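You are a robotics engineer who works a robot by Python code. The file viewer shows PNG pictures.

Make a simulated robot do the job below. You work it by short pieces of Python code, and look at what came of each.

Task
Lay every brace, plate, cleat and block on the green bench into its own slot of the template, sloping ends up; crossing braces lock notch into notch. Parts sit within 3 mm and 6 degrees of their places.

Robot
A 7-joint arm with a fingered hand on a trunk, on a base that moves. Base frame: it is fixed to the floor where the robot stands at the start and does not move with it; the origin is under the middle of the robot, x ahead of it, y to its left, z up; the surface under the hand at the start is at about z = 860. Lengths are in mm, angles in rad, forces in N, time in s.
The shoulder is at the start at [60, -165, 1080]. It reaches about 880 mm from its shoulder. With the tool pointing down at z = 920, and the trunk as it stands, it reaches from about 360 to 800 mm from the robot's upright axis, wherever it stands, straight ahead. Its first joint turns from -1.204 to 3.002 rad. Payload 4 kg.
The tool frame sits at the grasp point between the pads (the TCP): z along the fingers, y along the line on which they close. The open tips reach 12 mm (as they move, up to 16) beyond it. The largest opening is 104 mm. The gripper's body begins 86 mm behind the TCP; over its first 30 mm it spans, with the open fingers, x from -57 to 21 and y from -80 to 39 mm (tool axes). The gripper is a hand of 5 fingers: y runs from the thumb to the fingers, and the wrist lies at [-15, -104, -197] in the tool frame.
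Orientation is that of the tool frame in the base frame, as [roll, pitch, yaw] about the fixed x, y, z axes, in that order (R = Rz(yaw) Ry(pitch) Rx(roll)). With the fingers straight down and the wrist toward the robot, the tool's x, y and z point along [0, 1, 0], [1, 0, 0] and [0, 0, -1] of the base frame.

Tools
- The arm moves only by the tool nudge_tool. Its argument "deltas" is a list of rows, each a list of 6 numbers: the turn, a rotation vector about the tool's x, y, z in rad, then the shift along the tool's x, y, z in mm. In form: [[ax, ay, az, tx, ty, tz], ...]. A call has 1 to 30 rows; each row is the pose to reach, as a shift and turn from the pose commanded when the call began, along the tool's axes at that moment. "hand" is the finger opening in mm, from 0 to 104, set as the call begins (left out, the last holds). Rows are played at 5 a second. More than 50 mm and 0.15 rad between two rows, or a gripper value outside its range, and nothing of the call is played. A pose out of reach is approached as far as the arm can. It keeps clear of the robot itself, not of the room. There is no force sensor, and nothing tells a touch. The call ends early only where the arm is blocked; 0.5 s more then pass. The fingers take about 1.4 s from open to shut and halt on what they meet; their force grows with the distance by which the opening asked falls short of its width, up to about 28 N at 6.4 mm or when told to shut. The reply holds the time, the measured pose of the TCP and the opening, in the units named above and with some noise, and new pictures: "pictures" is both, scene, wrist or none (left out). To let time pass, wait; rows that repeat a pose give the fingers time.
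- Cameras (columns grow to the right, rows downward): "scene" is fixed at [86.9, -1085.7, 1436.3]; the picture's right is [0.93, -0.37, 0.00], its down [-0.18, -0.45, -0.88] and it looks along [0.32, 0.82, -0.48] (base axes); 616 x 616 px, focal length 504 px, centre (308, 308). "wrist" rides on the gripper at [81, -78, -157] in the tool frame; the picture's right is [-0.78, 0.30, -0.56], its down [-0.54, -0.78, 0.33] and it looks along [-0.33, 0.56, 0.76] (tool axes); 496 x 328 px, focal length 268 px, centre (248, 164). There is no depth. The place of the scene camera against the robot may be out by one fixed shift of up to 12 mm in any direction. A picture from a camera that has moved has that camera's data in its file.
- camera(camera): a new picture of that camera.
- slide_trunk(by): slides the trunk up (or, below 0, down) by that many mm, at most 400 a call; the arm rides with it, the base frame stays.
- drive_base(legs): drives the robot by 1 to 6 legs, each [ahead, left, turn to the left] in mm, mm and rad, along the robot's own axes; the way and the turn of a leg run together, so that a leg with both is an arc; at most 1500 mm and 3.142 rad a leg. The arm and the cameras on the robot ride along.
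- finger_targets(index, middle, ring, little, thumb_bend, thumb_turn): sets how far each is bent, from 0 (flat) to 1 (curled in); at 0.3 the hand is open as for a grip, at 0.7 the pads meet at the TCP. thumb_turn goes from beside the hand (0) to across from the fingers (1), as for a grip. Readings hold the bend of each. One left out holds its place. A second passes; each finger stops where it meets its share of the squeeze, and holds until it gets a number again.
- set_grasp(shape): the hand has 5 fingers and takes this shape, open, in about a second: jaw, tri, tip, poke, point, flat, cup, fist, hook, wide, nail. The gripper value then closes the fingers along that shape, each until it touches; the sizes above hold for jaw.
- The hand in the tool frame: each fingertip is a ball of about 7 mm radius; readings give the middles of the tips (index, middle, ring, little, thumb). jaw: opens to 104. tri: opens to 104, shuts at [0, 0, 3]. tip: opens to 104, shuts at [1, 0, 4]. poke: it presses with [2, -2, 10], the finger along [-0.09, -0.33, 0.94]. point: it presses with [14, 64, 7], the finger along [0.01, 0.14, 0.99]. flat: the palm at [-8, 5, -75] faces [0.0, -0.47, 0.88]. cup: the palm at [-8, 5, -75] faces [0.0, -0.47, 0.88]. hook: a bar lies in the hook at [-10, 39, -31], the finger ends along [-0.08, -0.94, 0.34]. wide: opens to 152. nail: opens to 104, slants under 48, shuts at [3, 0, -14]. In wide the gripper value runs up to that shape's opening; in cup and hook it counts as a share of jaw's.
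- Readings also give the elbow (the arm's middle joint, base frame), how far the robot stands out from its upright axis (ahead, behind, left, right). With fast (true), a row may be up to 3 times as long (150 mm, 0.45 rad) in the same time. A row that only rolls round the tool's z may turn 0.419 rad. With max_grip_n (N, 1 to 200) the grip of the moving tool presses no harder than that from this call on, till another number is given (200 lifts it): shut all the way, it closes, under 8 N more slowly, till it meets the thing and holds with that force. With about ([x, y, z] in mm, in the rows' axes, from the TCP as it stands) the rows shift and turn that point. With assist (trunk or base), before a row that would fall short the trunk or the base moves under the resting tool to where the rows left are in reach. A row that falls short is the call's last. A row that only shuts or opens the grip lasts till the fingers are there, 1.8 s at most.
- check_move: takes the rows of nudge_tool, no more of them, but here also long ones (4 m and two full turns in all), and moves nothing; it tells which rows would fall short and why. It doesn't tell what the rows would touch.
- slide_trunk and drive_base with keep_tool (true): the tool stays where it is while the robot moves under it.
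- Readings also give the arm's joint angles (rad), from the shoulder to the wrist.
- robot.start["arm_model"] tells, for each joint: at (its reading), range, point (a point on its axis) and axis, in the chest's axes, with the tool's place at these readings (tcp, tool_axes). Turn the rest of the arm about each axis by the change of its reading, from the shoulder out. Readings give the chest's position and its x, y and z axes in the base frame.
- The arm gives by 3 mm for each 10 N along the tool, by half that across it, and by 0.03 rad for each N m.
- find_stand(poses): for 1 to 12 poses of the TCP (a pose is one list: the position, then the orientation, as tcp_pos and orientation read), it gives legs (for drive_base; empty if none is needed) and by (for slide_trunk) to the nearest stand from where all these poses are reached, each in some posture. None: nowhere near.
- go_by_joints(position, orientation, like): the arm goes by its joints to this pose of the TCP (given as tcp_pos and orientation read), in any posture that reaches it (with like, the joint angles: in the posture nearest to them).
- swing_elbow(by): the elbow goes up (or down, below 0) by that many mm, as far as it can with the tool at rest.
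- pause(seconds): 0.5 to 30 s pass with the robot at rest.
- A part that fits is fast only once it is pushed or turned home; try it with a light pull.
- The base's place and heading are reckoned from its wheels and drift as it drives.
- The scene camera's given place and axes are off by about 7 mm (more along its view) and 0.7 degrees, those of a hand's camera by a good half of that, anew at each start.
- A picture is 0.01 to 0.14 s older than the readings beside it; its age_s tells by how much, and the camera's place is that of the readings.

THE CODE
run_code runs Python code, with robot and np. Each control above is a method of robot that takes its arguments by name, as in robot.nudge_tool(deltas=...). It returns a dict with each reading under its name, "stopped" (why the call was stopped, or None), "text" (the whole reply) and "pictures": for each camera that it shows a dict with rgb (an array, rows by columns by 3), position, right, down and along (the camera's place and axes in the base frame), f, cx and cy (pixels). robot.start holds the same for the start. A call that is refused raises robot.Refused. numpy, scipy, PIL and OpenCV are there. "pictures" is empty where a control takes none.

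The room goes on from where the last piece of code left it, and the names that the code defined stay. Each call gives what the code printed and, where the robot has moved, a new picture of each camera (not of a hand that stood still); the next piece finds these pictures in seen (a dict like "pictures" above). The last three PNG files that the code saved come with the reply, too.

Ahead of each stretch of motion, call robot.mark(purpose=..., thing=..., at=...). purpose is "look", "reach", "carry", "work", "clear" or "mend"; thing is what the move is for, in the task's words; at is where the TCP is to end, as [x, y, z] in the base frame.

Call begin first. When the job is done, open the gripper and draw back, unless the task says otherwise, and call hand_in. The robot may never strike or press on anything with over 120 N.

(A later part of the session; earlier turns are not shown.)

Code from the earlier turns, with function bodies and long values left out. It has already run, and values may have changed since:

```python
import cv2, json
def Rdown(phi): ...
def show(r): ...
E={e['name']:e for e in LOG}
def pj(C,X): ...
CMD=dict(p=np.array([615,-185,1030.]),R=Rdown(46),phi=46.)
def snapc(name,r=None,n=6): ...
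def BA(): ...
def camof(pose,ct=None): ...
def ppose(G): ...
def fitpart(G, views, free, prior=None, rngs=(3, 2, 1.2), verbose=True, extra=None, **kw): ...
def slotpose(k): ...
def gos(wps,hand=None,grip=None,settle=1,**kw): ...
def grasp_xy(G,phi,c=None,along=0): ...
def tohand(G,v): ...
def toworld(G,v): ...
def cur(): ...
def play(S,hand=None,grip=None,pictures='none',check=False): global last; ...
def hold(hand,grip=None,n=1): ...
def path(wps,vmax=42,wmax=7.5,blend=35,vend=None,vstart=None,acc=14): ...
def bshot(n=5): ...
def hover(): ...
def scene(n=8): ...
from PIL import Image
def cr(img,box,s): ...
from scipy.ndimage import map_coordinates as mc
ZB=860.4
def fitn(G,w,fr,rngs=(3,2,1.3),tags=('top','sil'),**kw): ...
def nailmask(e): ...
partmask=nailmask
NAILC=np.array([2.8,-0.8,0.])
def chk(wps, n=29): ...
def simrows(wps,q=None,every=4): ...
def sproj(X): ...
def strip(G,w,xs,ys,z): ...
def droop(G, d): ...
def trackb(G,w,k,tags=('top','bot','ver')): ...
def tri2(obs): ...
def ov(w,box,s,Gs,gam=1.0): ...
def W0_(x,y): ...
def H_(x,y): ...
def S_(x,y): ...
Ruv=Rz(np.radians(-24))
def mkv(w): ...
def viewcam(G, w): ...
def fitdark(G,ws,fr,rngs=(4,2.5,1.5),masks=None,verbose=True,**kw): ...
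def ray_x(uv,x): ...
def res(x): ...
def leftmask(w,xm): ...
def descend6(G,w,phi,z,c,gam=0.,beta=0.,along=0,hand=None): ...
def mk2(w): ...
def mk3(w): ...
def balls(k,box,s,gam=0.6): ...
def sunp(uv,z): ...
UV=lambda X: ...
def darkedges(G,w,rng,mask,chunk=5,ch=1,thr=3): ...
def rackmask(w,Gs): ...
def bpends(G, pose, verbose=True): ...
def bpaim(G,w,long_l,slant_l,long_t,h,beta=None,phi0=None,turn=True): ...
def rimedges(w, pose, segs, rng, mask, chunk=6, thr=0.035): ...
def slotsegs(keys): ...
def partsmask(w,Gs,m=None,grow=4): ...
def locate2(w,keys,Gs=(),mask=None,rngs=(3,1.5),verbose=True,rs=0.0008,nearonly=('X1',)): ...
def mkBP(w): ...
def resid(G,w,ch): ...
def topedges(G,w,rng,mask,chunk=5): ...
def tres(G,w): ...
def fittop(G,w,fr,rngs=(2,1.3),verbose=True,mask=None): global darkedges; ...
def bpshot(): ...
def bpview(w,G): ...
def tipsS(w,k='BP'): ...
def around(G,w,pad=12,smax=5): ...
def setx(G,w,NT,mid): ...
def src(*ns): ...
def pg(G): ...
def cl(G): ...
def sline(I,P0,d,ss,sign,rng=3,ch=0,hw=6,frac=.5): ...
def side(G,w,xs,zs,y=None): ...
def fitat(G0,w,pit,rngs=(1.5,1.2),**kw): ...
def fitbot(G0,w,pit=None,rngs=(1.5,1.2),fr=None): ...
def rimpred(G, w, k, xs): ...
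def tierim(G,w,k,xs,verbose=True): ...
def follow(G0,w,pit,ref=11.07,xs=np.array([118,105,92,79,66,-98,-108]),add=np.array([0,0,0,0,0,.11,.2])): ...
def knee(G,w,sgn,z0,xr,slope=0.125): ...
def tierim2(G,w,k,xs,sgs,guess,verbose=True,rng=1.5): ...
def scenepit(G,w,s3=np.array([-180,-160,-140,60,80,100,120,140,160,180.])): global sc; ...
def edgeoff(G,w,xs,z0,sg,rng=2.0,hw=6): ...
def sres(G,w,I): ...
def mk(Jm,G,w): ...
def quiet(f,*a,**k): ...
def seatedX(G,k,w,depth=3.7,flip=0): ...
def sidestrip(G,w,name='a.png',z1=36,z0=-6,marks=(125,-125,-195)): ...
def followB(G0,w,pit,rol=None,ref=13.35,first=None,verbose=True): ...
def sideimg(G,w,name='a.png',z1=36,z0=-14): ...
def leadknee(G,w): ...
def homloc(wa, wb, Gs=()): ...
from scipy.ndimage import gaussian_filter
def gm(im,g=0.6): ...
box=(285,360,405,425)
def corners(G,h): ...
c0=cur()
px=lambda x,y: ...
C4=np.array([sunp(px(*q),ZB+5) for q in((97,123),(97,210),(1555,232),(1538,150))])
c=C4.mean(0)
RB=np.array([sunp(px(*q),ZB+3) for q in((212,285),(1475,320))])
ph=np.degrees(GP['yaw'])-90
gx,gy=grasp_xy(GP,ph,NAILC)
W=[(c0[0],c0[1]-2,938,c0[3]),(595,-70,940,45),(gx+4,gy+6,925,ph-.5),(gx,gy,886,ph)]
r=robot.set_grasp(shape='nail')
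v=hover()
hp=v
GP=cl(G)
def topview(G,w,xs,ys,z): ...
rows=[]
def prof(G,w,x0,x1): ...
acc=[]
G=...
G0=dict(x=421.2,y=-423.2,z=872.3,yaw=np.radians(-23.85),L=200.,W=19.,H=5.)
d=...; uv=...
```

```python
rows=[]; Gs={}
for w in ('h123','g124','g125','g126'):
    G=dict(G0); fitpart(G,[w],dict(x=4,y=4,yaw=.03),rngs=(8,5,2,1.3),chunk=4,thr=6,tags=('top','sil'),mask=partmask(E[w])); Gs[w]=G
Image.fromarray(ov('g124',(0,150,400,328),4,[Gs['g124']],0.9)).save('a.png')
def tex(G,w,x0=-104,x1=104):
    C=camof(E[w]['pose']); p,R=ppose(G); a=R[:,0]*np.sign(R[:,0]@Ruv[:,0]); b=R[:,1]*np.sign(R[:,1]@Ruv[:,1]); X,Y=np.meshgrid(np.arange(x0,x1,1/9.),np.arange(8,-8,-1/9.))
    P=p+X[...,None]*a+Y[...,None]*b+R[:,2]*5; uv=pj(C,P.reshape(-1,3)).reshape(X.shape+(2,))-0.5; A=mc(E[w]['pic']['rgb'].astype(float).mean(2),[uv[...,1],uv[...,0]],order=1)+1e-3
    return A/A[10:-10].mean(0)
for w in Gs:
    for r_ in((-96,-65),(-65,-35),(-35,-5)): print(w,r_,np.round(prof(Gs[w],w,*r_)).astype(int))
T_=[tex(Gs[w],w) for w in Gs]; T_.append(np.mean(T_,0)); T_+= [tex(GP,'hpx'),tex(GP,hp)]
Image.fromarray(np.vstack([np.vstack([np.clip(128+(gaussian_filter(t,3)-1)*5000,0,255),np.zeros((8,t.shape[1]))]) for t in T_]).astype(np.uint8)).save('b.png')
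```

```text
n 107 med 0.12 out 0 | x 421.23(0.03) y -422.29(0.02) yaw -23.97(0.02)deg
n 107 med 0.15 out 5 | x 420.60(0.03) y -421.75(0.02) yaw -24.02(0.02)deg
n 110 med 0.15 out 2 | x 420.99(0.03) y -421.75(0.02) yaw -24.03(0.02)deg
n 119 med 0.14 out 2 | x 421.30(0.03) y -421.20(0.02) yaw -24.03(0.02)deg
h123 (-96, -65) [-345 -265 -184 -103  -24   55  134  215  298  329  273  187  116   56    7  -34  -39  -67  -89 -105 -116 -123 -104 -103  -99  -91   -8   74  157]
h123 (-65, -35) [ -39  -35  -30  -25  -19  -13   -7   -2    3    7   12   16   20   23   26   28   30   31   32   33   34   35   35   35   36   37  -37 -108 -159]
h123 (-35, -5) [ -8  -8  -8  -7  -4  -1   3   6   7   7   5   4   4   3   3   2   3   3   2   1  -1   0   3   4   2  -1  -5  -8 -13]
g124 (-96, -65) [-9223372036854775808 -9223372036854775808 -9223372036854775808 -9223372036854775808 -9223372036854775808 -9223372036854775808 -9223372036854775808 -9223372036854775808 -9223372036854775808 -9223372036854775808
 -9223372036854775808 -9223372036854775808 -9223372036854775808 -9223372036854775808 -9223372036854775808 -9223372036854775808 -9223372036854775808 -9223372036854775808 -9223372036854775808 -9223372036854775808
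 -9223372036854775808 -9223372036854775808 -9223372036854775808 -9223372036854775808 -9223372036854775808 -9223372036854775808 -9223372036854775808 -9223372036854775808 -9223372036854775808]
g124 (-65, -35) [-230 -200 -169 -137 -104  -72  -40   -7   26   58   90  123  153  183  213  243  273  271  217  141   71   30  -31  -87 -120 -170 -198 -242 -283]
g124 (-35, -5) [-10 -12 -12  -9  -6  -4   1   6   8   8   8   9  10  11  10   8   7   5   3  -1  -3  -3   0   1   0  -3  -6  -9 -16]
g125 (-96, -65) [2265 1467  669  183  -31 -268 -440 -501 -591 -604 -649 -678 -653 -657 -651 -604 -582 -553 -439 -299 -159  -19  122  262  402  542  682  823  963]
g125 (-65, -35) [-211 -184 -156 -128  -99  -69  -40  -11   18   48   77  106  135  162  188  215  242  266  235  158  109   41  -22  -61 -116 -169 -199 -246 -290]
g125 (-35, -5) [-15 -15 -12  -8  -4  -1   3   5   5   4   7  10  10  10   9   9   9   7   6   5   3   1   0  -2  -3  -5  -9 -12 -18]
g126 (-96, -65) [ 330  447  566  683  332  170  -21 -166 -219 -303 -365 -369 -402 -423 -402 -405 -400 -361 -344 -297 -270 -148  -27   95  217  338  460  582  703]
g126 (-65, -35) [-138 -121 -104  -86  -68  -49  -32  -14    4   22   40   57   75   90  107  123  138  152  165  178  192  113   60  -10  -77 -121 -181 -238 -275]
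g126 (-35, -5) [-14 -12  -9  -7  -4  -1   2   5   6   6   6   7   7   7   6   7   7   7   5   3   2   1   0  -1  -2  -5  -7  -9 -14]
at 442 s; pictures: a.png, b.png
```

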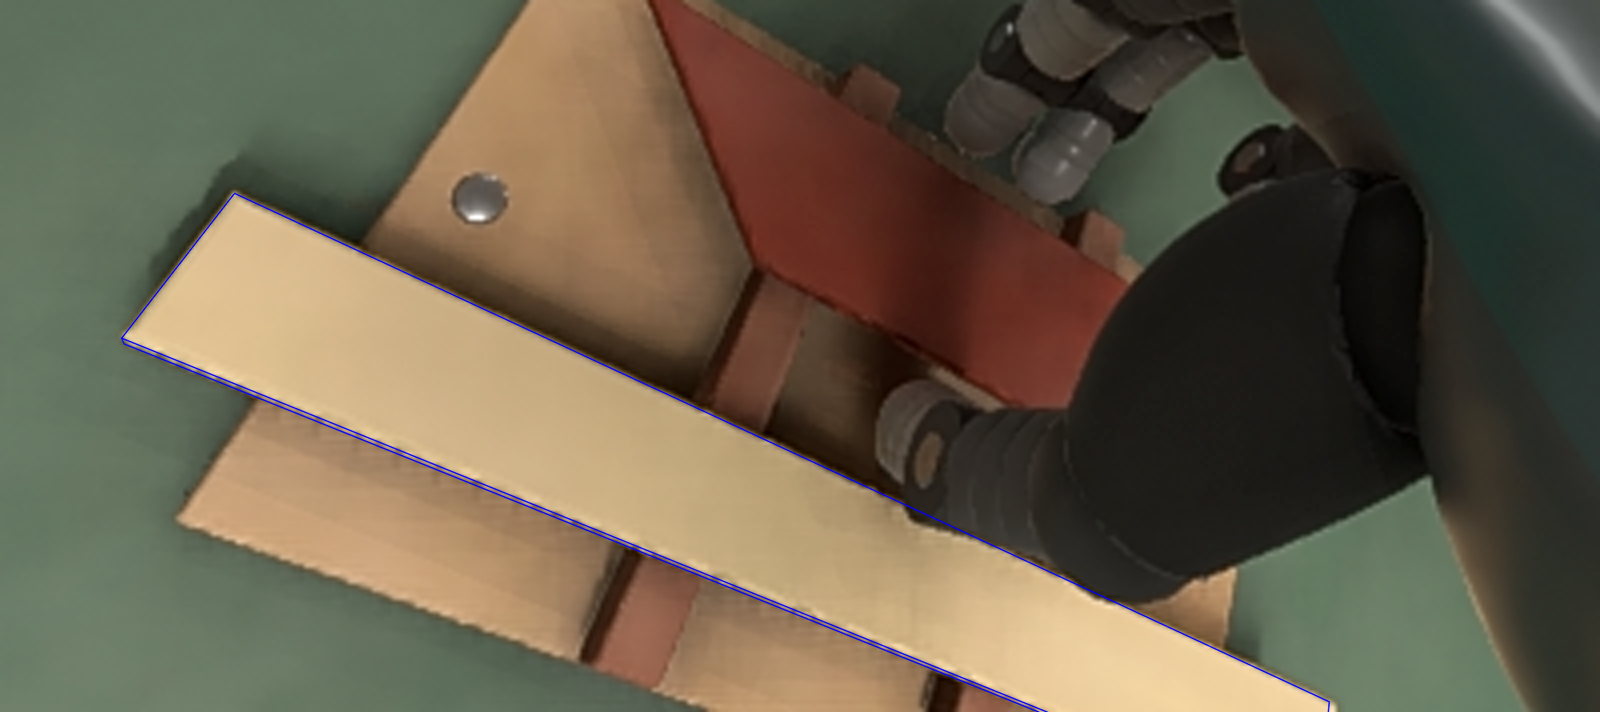

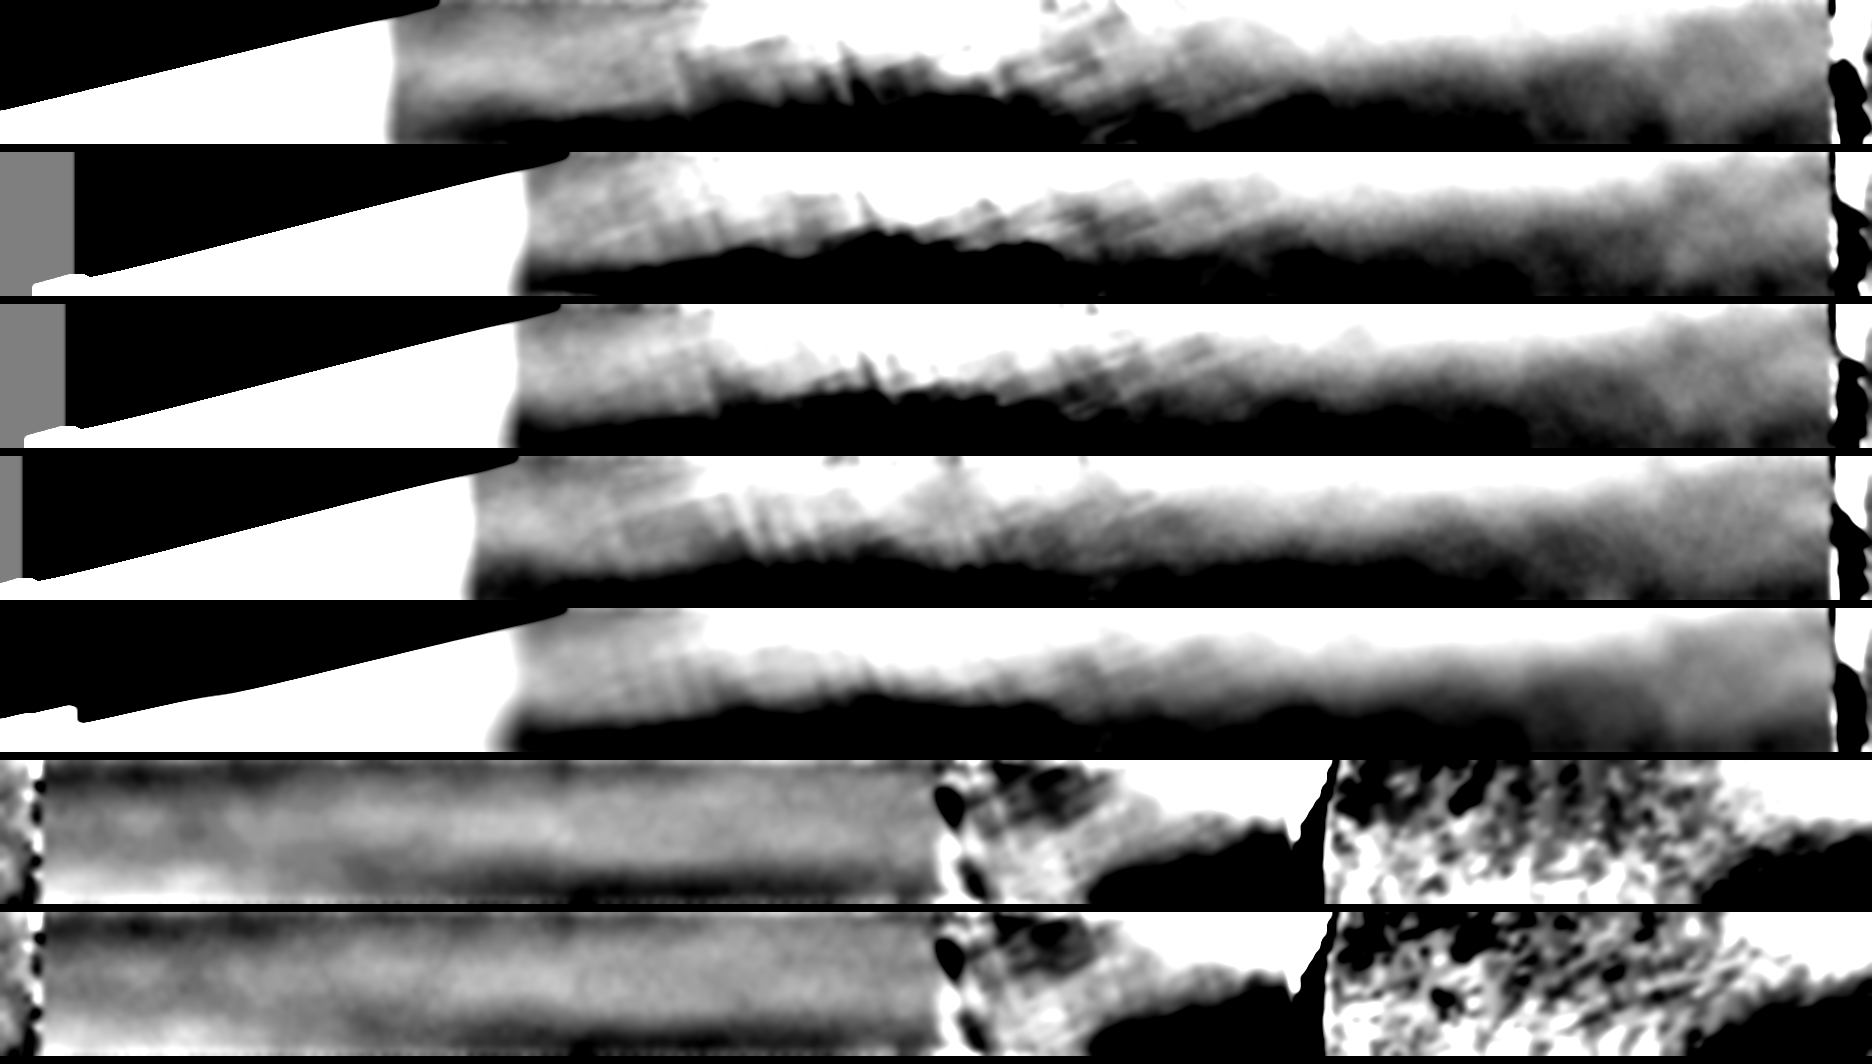

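```python
ph=np.degrees(GP['yaw'])-90; bias=E[hp]['pose'][0]-E[hp]['cmd'][0]; bv=Rdown(ph)[:,1]
g=grasp_xy(GP,ph,np.array([3.2,-0.8,0]))-bias[:2]; A=np.r_[g+bv[:2]*1.6,0,ph,0,0]
def at(z,dy=0.): T=A.copy(); T[2]=z; T[:2]+=bv[:2]*dy; return T
robot.mark(purpose='reach',thing='plate',at=[float(q) for q in at(852,5)[:3]])
r=play([at(885),at(883),at(880),at(876),at(871),at(865),at(859.5),at(855),at(853,0.5),at(852.3,3),at(851,5.5),at(850.6,5.5),at(850.6,5.5)],hand=27); show(r); print(r['fingertips'])
n1=bshot(); print(np.round(E[n1]['pose'][0]-CMD['p'],2))
G=cl(GP); G['x']+=bv[0]*3; G['y']+=bv[1]*3; fitn(G,n1,dict(x=4,y=4,yaw=.03),rngs=(6,4,2,1.3),tags=('top','sil')); H=tohand(G,n1); print(pg(H),np.degrees([H['yaw'],H['pit'],H['rol']])); Gn1=G
Image.fromarray(ov(n1,(70,100,320,310),6,[G],0.6)).save('a.png')
```

```text
t 444.6 tcp [ 444.4 -370.3  854.4] phi 67.33 z-ax [-0.002 -0.006 -1.   ] open 27.0 stopped None
  q [1.405, 1.93, -2.087, 1.581, 2.457, -0.902, -1.843] elbow [175.4, -413.8, 1250.7] chest [95.2, 68.4, 1245.8]
[[1.8, 21.5, -14.5], [-8.7, -3.9, -47.6], [-24.6, -6.4, -55.7], [-35.6, -8.2, -62.4], [1.6, -21.3, -14.6]]
[1.09 1.25 3.77]
n 97 med 0.14 out 8 | x 440.55(0.04) y -372.65(0.04) yaw 157.19(0.03)deg
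{'x': 3.0, 'y': -4.57, 'z': -6.01, 'yaw': -0.0, 'L': 200.0, 'W': 19.0, 'H': 5.0, 'hand': 1.0, 'pit': -0.0, 'rol': -0.01} [-0.15789267 -0.02858415 -0.34058366]
at 445 s; pictures: scene, wrist, a.png
```

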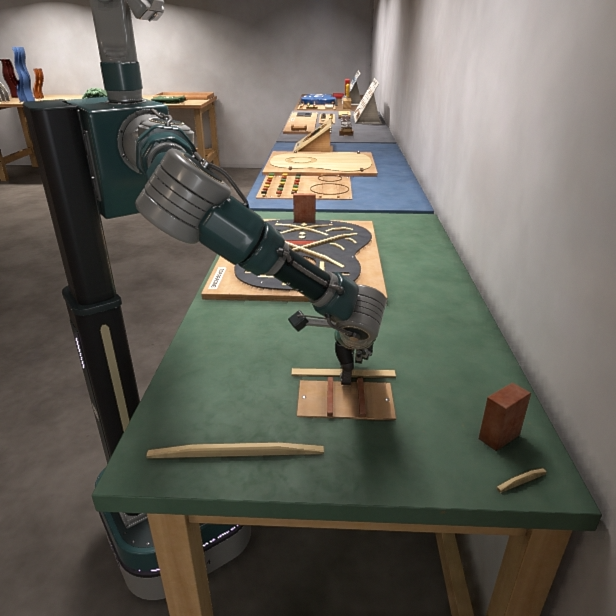

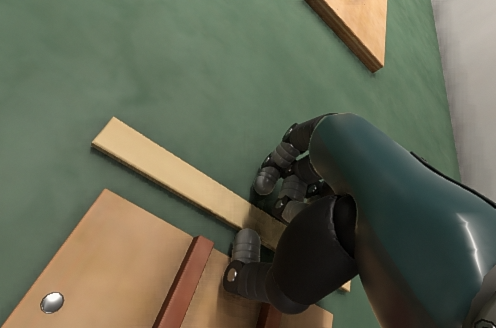

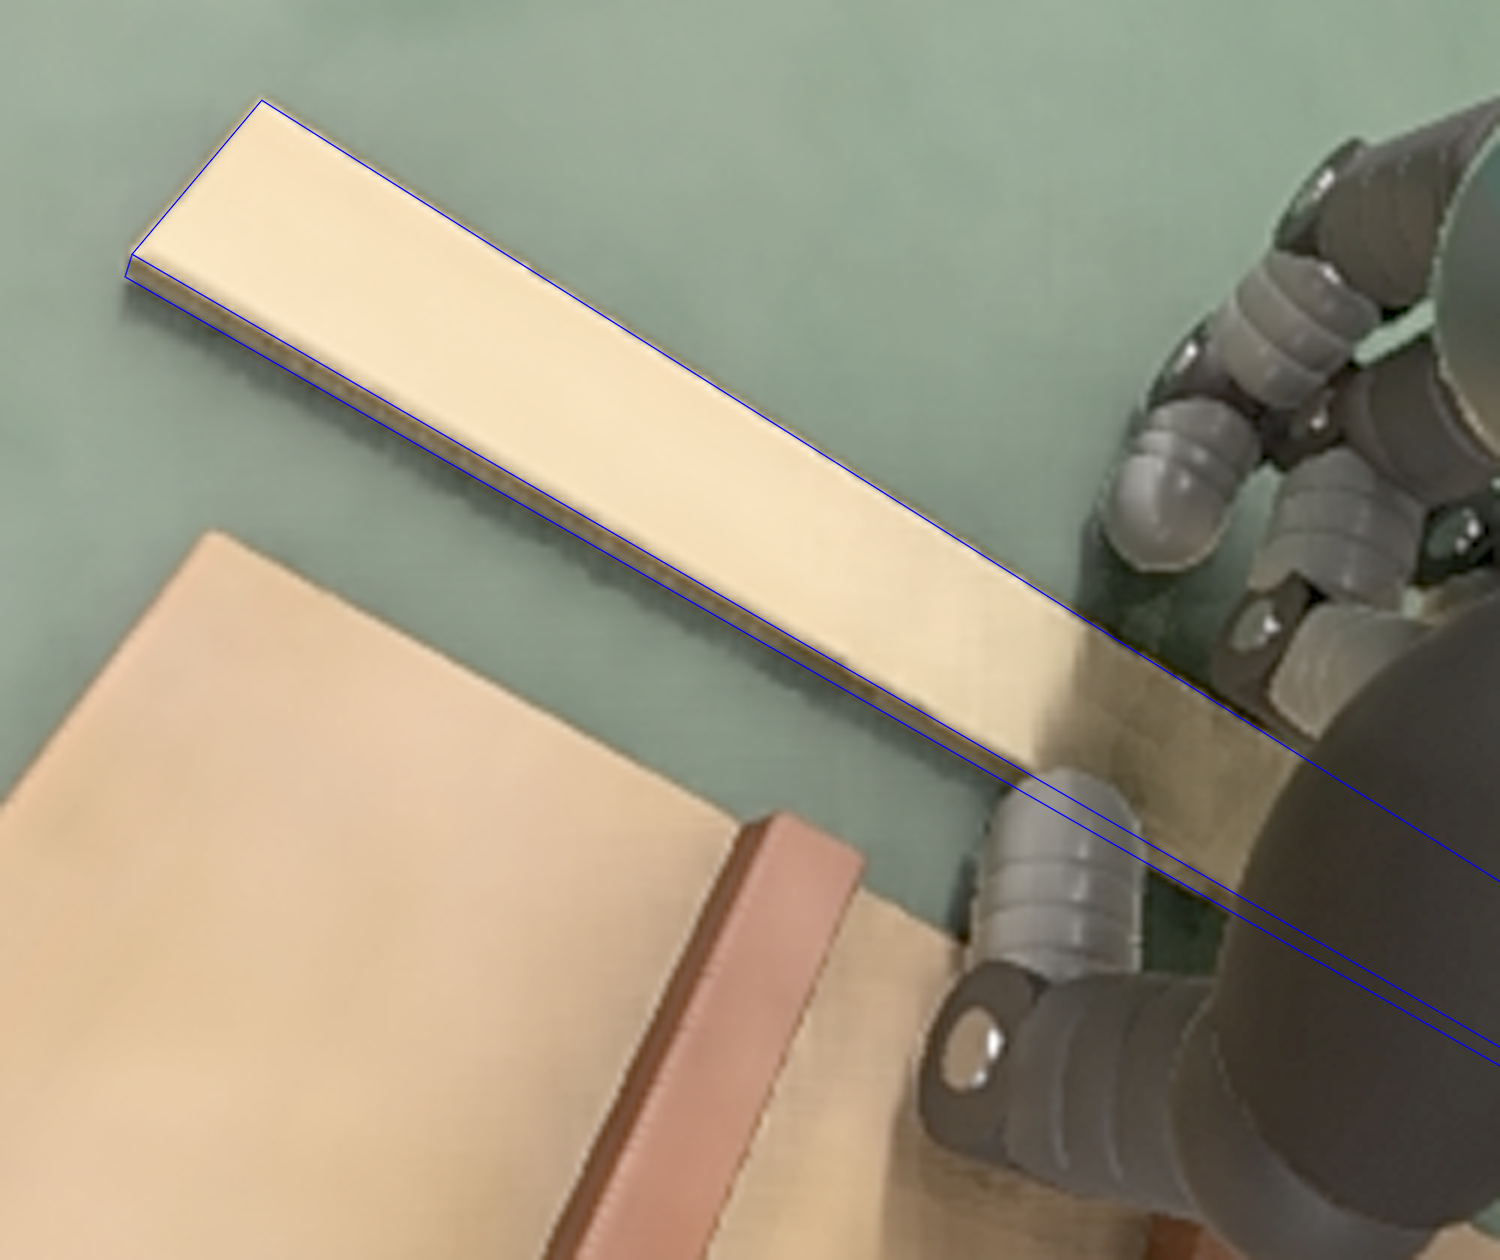

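```python
robot.mark(purpose='reach',thing='plate',at=[float(q) for q in at(852,24)[:3]])
r=play([at(853.4,6.5),at(853.4,11),at(853,17),at(852.3,22),at(851,23.5),at(850.8,23.5),at(850.8,23.5)]); show(r); print(r['fingertips'])
n2=bshot(); print(np.round(E[n2]['pose'][0]-CMD['p'],2))
G=cl(Gn1); G['x']+=bv[0]*18; G['y']+=bv[1]*18; fitn(G,n2,dict(x=4,y=4,yaw=.03),rngs=(6,4,2,1.3),tags=('top','sil')); H=tohand(G,n2); print(pg(H),np.degrees([H['yaw'],H['pit'],H['rol']])); Gn2=G
Image.fromarray(ov(n2,(70,100,320,310),6,[G],0.6)).save('a.png')
```

```text
t 446.2 tcp [ 450.2 -354.9  852.1] phi 67.33 z-ax [-0.003  0.001 -1.   ] open 26.7 stopped None
  q [1.398, 1.918, -2.084, 1.621, 2.447, -0.866, -1.812] elbow [177.8, -415.4, 1251.8] chest [94.8, 67.5, 1245.7]
[[2.0, 20.6, -14.9], [-8.7, -3.9, -47.6], [-24.6, -6.4, -55.7], [-35.6, -8.2, -62.4], [1.6, -21.3, -14.6]]
[-0.22 -0.43  1.42]
n 95 med 0.17 out 5 | x 446.84(0.04) y -357.34(0.04) yaw 156.78(0.04)deg
{'x': 2.55, 'y': -3.93, 'z': -8.18, 'yaw': -0.01, 'L': 200.0, 'W': 19.0, 'H': 5.0, 'hand': 1.0, 'pit': 0.0, 'rol': 0.0} [-0.56014326  0.08421334  0.00008809]
at 446 s; pictures: scene, wrist, a.png
```

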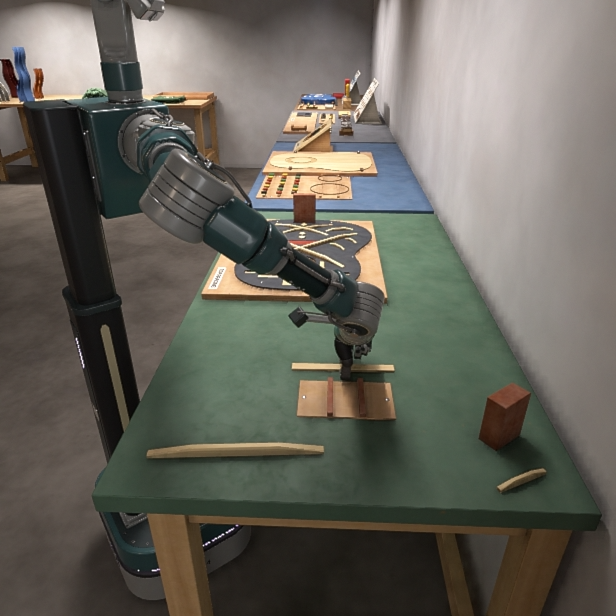

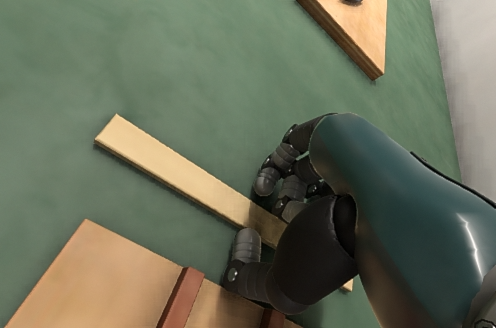

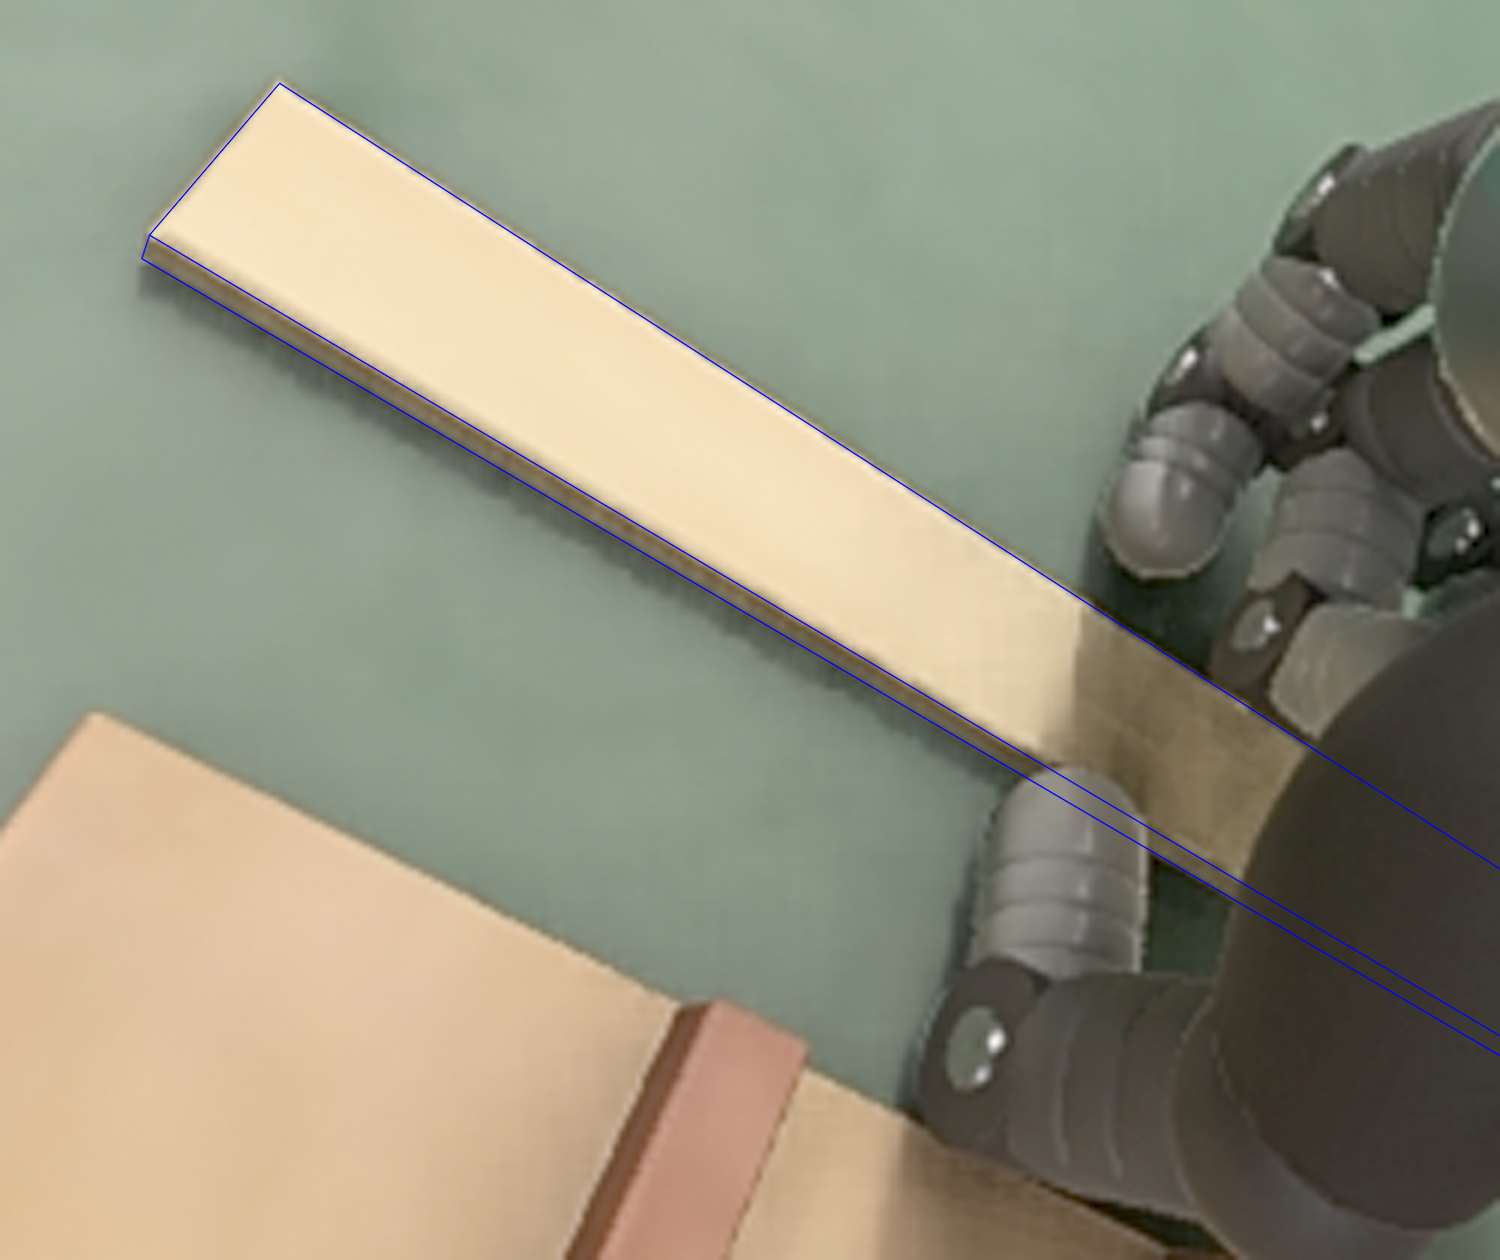

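```python
r=hold(0,5); n3=bshot(); print(np.round(E[n3]['pose'][0]-CMD['p'],2))
G=cl(Gn2); G['x']+=bv[0]*3; G['y']+=bv[1]*3; fitn(G,n3,dict(x=4,y=4,yaw=.03),rngs=(6,4,2,1.3),tags=('top','sil')); H=tohand(G,n3); print(pg(H),np.degrees([H['yaw'],H['pit'],H['rol']])); Gn3=G; Hn3=H
Image.fromarray(ov(n3,(70,100,320,310),6,[G],0.6)).save('a.png')
```

```text
t 447.0 open 18.5 tips [[2.5, 15.5, -13.8], [-8.7, -3.9, -47.6], [1.8, -16.2, -14.6]]
[0.33 2.25 1.76]
n 84 med 0.14 out 2 | x 448.93(0.04) y -350.50(0.05) yaw 156.77(0.04)deg
{'x': 2.75, 'y': 0.52, 'z': -7.83, 'yaw': -0.01, 'L': 200.0, 'W': 19.0, 'H': 5.0, 'hand': 1.0, 'pit': 0.0, 'rol': 0.0} [-0.60975676  0.17832374  0.15565978]
at 447 s; pictures: scene, wrist, a.png
```

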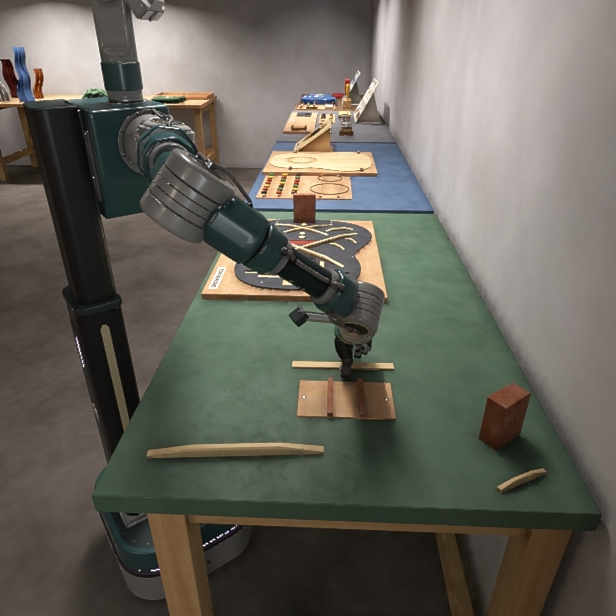

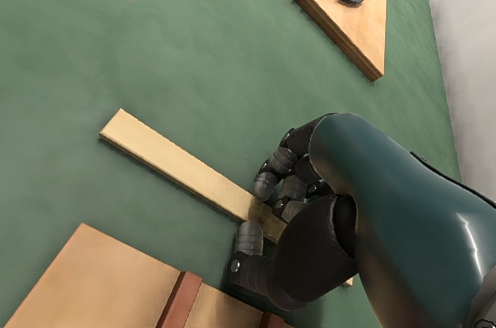

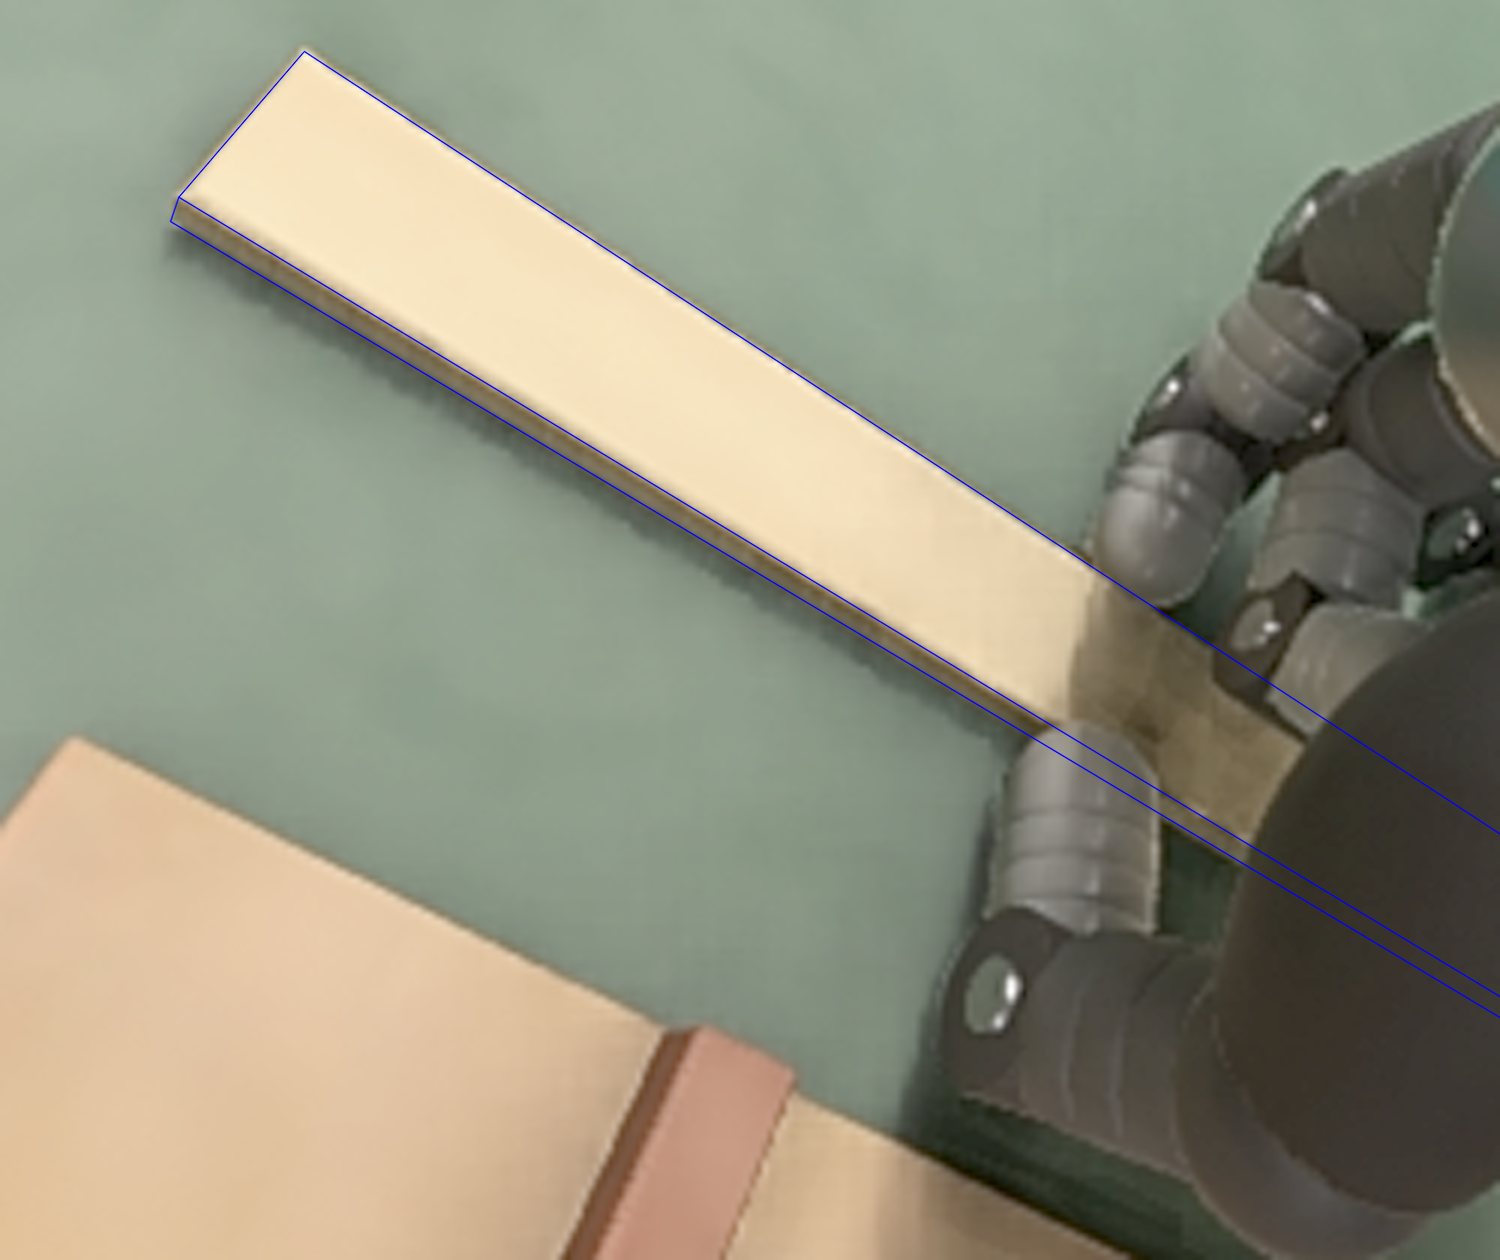

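```python
for q in ((203,295),(386,299)): P=sunp(q,ZB+20); print(np.round(P),np.round(uv(P) if callable(uv) else 0))
c,ang=slotpose('POP'); print(c,ang,(Ruv.T@(c-[410,-450,0]))[:2]); print([(k,np.round((Ruv.T@(slotpose(k)[0]-c))[:2],1)) for k in('TR','NB')])
c0=cur(); print(c0)
for du in (0,50,90):
    st=c+Ruv@[du,-150,0]; W=[np.r_[c0[:2],860,c0[3]],(st[0],st[1],860,66.5),(st[0],st[1],897,66.3),(c[0],c[1],897,66.3),(c[0],c[1],879,66.3)]; print(du,np.round(st)); chk(W); q=simrows(W,every=5)
```

```text
[246.  19. 880.] 0
[ 651. -163.  880.] 0
[490.58412297  26.60798693 885.94066388] -24.009725280014905 [-120.23667317  468.1795772 ]
[('TR', array([ 0., 23.])), ('NB', array([ -0., -35.]))]
[ 450.92625352 -354.25966968  850.8          67.28283578    0.            0.        ]
0 [ 430. -110.  886.]
every row is in reach 
[ 449. -336.  859.   67.] [ 1.38  1.93 -2.06  1.69  2.42 -0.83 -1.76] [ 173. -414. 1256.] 
[ 439. -217.  860.   67.] [ 1.22  1.89 -1.98  2.05  2.18 -0.51 -1.4 ] [ 190. -414. 1269.] 
[ 430. -110.  882.   66.] [ 1.02  1.77 -1.77  2.33  1.45 -0.36 -0.52] [ 235. -412. 1267.] 
[476.  -6. 897.  66.] [ 1.11  1.43 -1.69  2.33  1.02 -0.58  0.14] [ 334. -383. 1213.] 
[491.  27. 879.  66.] [ 1.09  1.29 -1.68  2.27  0.91 -0.6   0.27] [ 371. -360. 1190.] 
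50 [ 475. -131.  886.]
every row is in reach 
[ 453. -335.  859.   67.] [ 1.38  1.92 -2.06  1.68  2.42 -0.83 -1.76] [ 176. -414. 1255.] 
[ 466. -214.  860.   67.] [ 1.24  1.83 -1.96  2.    2.17 -0.53 -1.35] [ 211. -414. 1260.] 
[ 477. -108.  895.   66.] [ 1.15  1.7  -1.76  2.23  1.6  -0.48 -0.58] [ 255. -409. 1251.] 
[489.  14. 895.  66.] [ 1.16  1.34 -1.71  2.3   0.99 -0.6   0.21] [ 358. -370. 1205.] 
[491.  27. 879.  66.] [ 1.13  1.28 -1.72  2.27  0.91 -0.59  0.28] [ 372. -360. 1193.] 
90 [ 512. -147.  886.]
every row is in reach 
[ 456. -336.  859.   67.] [ 1.38  1.92 -2.06  1.67  2.42 -0.84 -1.76] [ 178. -414. 1254.] 
[ 492. -216.  860.   67.] [ 1.27  1.77 -1.95  1.93  2.19 -0.56 -1.33] [ 229. -413. 1253.] 
[ 507. -110.  897.   66.] [ 1.25  1.64 -1.79  2.15  1.68 -0.52 -0.64] [ 271. -406. 1243.] 
[492.  13. 895.  66.] [ 1.22  1.34 -1.77  2.29  1.   -0.59  0.21] [ 361. -369. 1208.] 
[491.  27. 879.  66.] [ 1.18  1.28 -1.78  2.27  0.9  -0.58  0.3 ] [ 375. -359. 1197.]
at 447 s; pictures: scene, wrist
```

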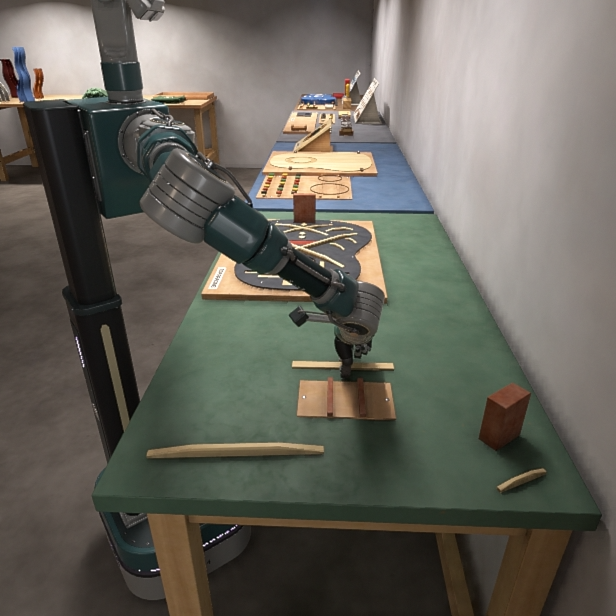

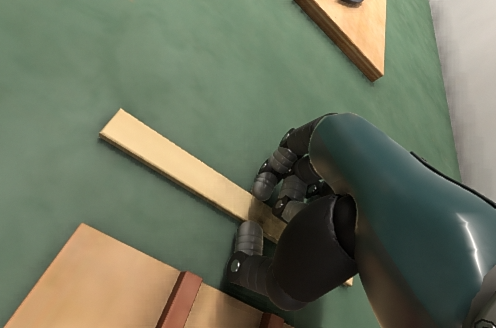

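```python
st=c+Ruv@[45,-182,0]; W=[np.r_[c0[:2]+[0.3,1.5],860.5,c0[3]],(st[0],st[1],861,66.8)]
S=path(W,blend=8,vmax=34,acc=5,vstart=4,vend=4); print(len(S),np.round(S[:5,:3],1))
robot.mark(purpose='carry',thing='plate',at=[float(c[0]),float(c[1]),878.])
r=play(S); show(r); print(r['fingertips']); n4=bshot(3); print(E[n4]['r']['time'],E[n4]['r']['opening'],np.round(E[n4]['pose'][0],1))
Image.fromarray(ov(n4,(50,70,370,310),5,[Hn3],0.6)).save('a.png')
```

```text
12 [[ 451.1 -353.1  856.9]
 [ 451.5 -343.6  860.5]
 [ 452.  -328.1  860.6]
 [ 452.7 -307.8  860.6]
 [ 453.5 -283.   860.7]]
t 450.4 tcp [ 458.8 -158.4  860.9] phi 66.87 z-ax [-0.001  0.008 -1.   ] open 13.9 stopped None
  q [1.117, 1.763, -1.864, 2.138, 1.904, -0.398, -1.019] elbow [234.5, -409.2, 1257.9] chest [97.7, 67.9, 1244.5]
[[2.8, 14.2, -14.7], [-9.0, -3.3, -56.0], [-25.2, -4.7, -64.0], [-36.3, -6.6, -69.4], [2.8, -16.1, -15.3]]
450.4 13.9 [ 458.5 -158.3  860.5]
at 450 s; pictures: scene, wrist, a.png
```

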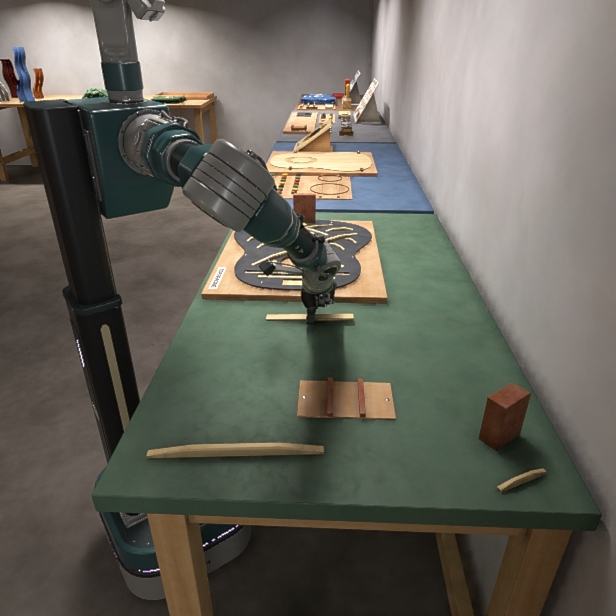

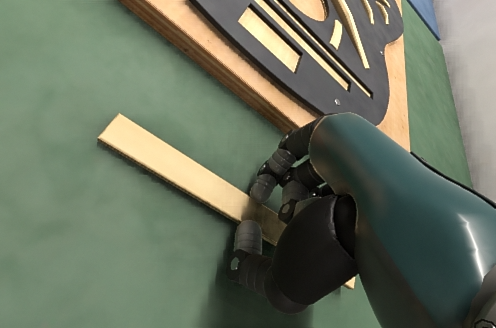

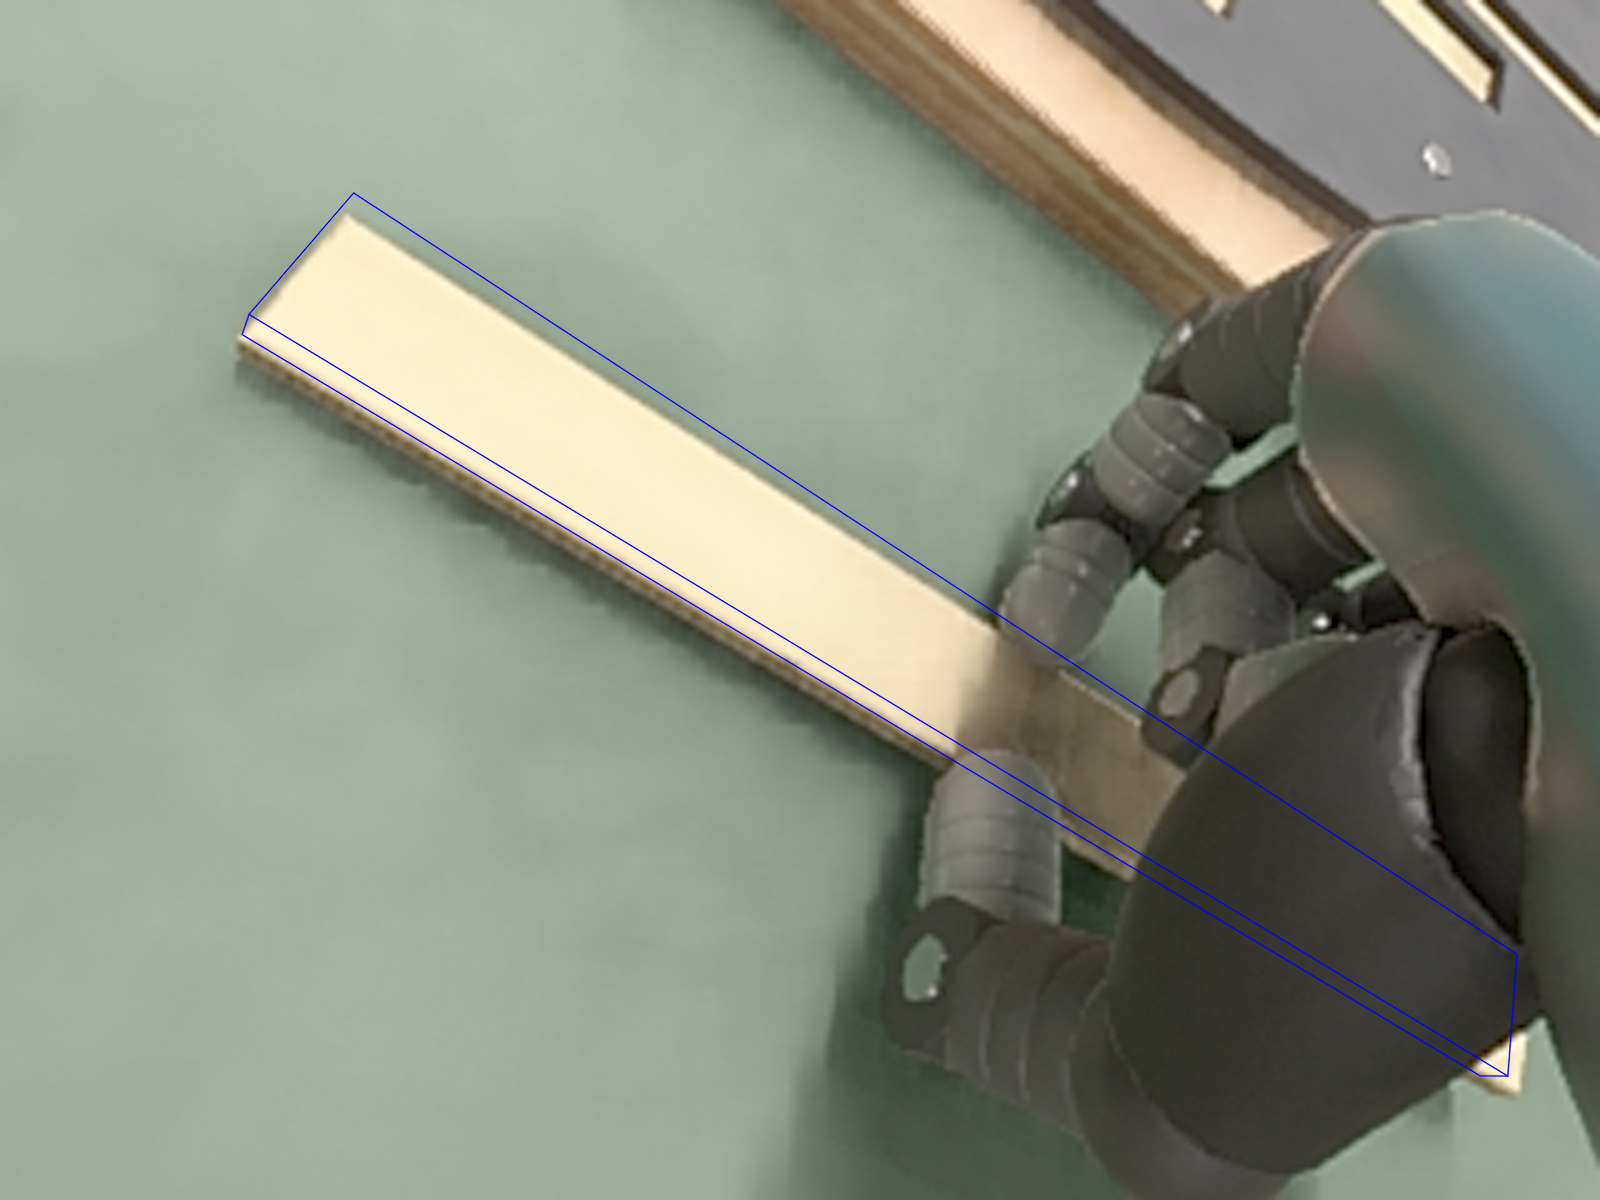

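```python
def popmask(w):
    m=nailmask(E[w]); cv2.fillPoly(m,[np.array([(340,287),(357,277),(362,294),(340,296)],np.int32)],1); return m
def tailcorner(w,box=(335,270,365,298)):
    return gm(cr(E[w]['pic']['rgb'],box,20),.8)
def popfit(H0,w,fr=dict(x=2,y=3,z=3,yaw=.03,pit=.06,rol=.1),rngs=(5,3,2,1.3),verbose=True):
    H=cl(H0); fitpart(H,[w],dict(x=2,y=3,yaw=.03),rngs=rngs[:2],chunk=3,thr=5,tags=('top','sil'),mask=nailmask(E[w]),verbose=False)
    fitpart(H,[w],fr,prior={k:H0[k] for k in fr},rngs=rngs[2:],chunk=3,thr=5,tags=('top','sil','bot'),mask=nailmask(E[w]),verbose=verbose); return H
H3=popfit(Hn3,n3); H4=popfit(H3,n4)
ims=[]
for H,w in((H3,n3),(H4,n4)): ims.append(ov(w,(335,268,365,298),20,[H],.8))
Image.fromarray(np.hstack(ims)).save('b.png'); Image.fromarray(ov(n4,(85,100,295,260),8,[H4],0.7)).save('a.png')
sc=scene(8); box=(255,300,365,335); im=cr(np.clip(sc['rgb'],0,255).astype(np.uint8),box,16).copy()
for u in sproj(corners(toworld(H4,n4),5)): cv2.circle(im,(int((u[0]-box[0])*16),int((u[1]-box[1])*16)),3,(255,0,0),-1)
Image.fromarray(im).save('c.png'); print(np.round(corners(toworld(H4,n4),0)[:,2]-ZB,1))
```

```text
n 168 med 0.07 out 2 | x 3.07(0.09) y 2.20(0.37) z -4.51(0.65) yaw -0.14(0.20)deg pit -0.88(0.37)deg rol -0.24(0.46)deg
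n 166 med 0.06 out 4 | x 2.60(0.08) y 0.56(0.27) z -4.09(0.50) yaw -0.77(0.21)deg pit 1.32(0.41)deg rol -3.22(0.41)deg
[1.6 2.8 6.7 5.5]
at 450 s; pictures: b.png, a.png, c.png
```

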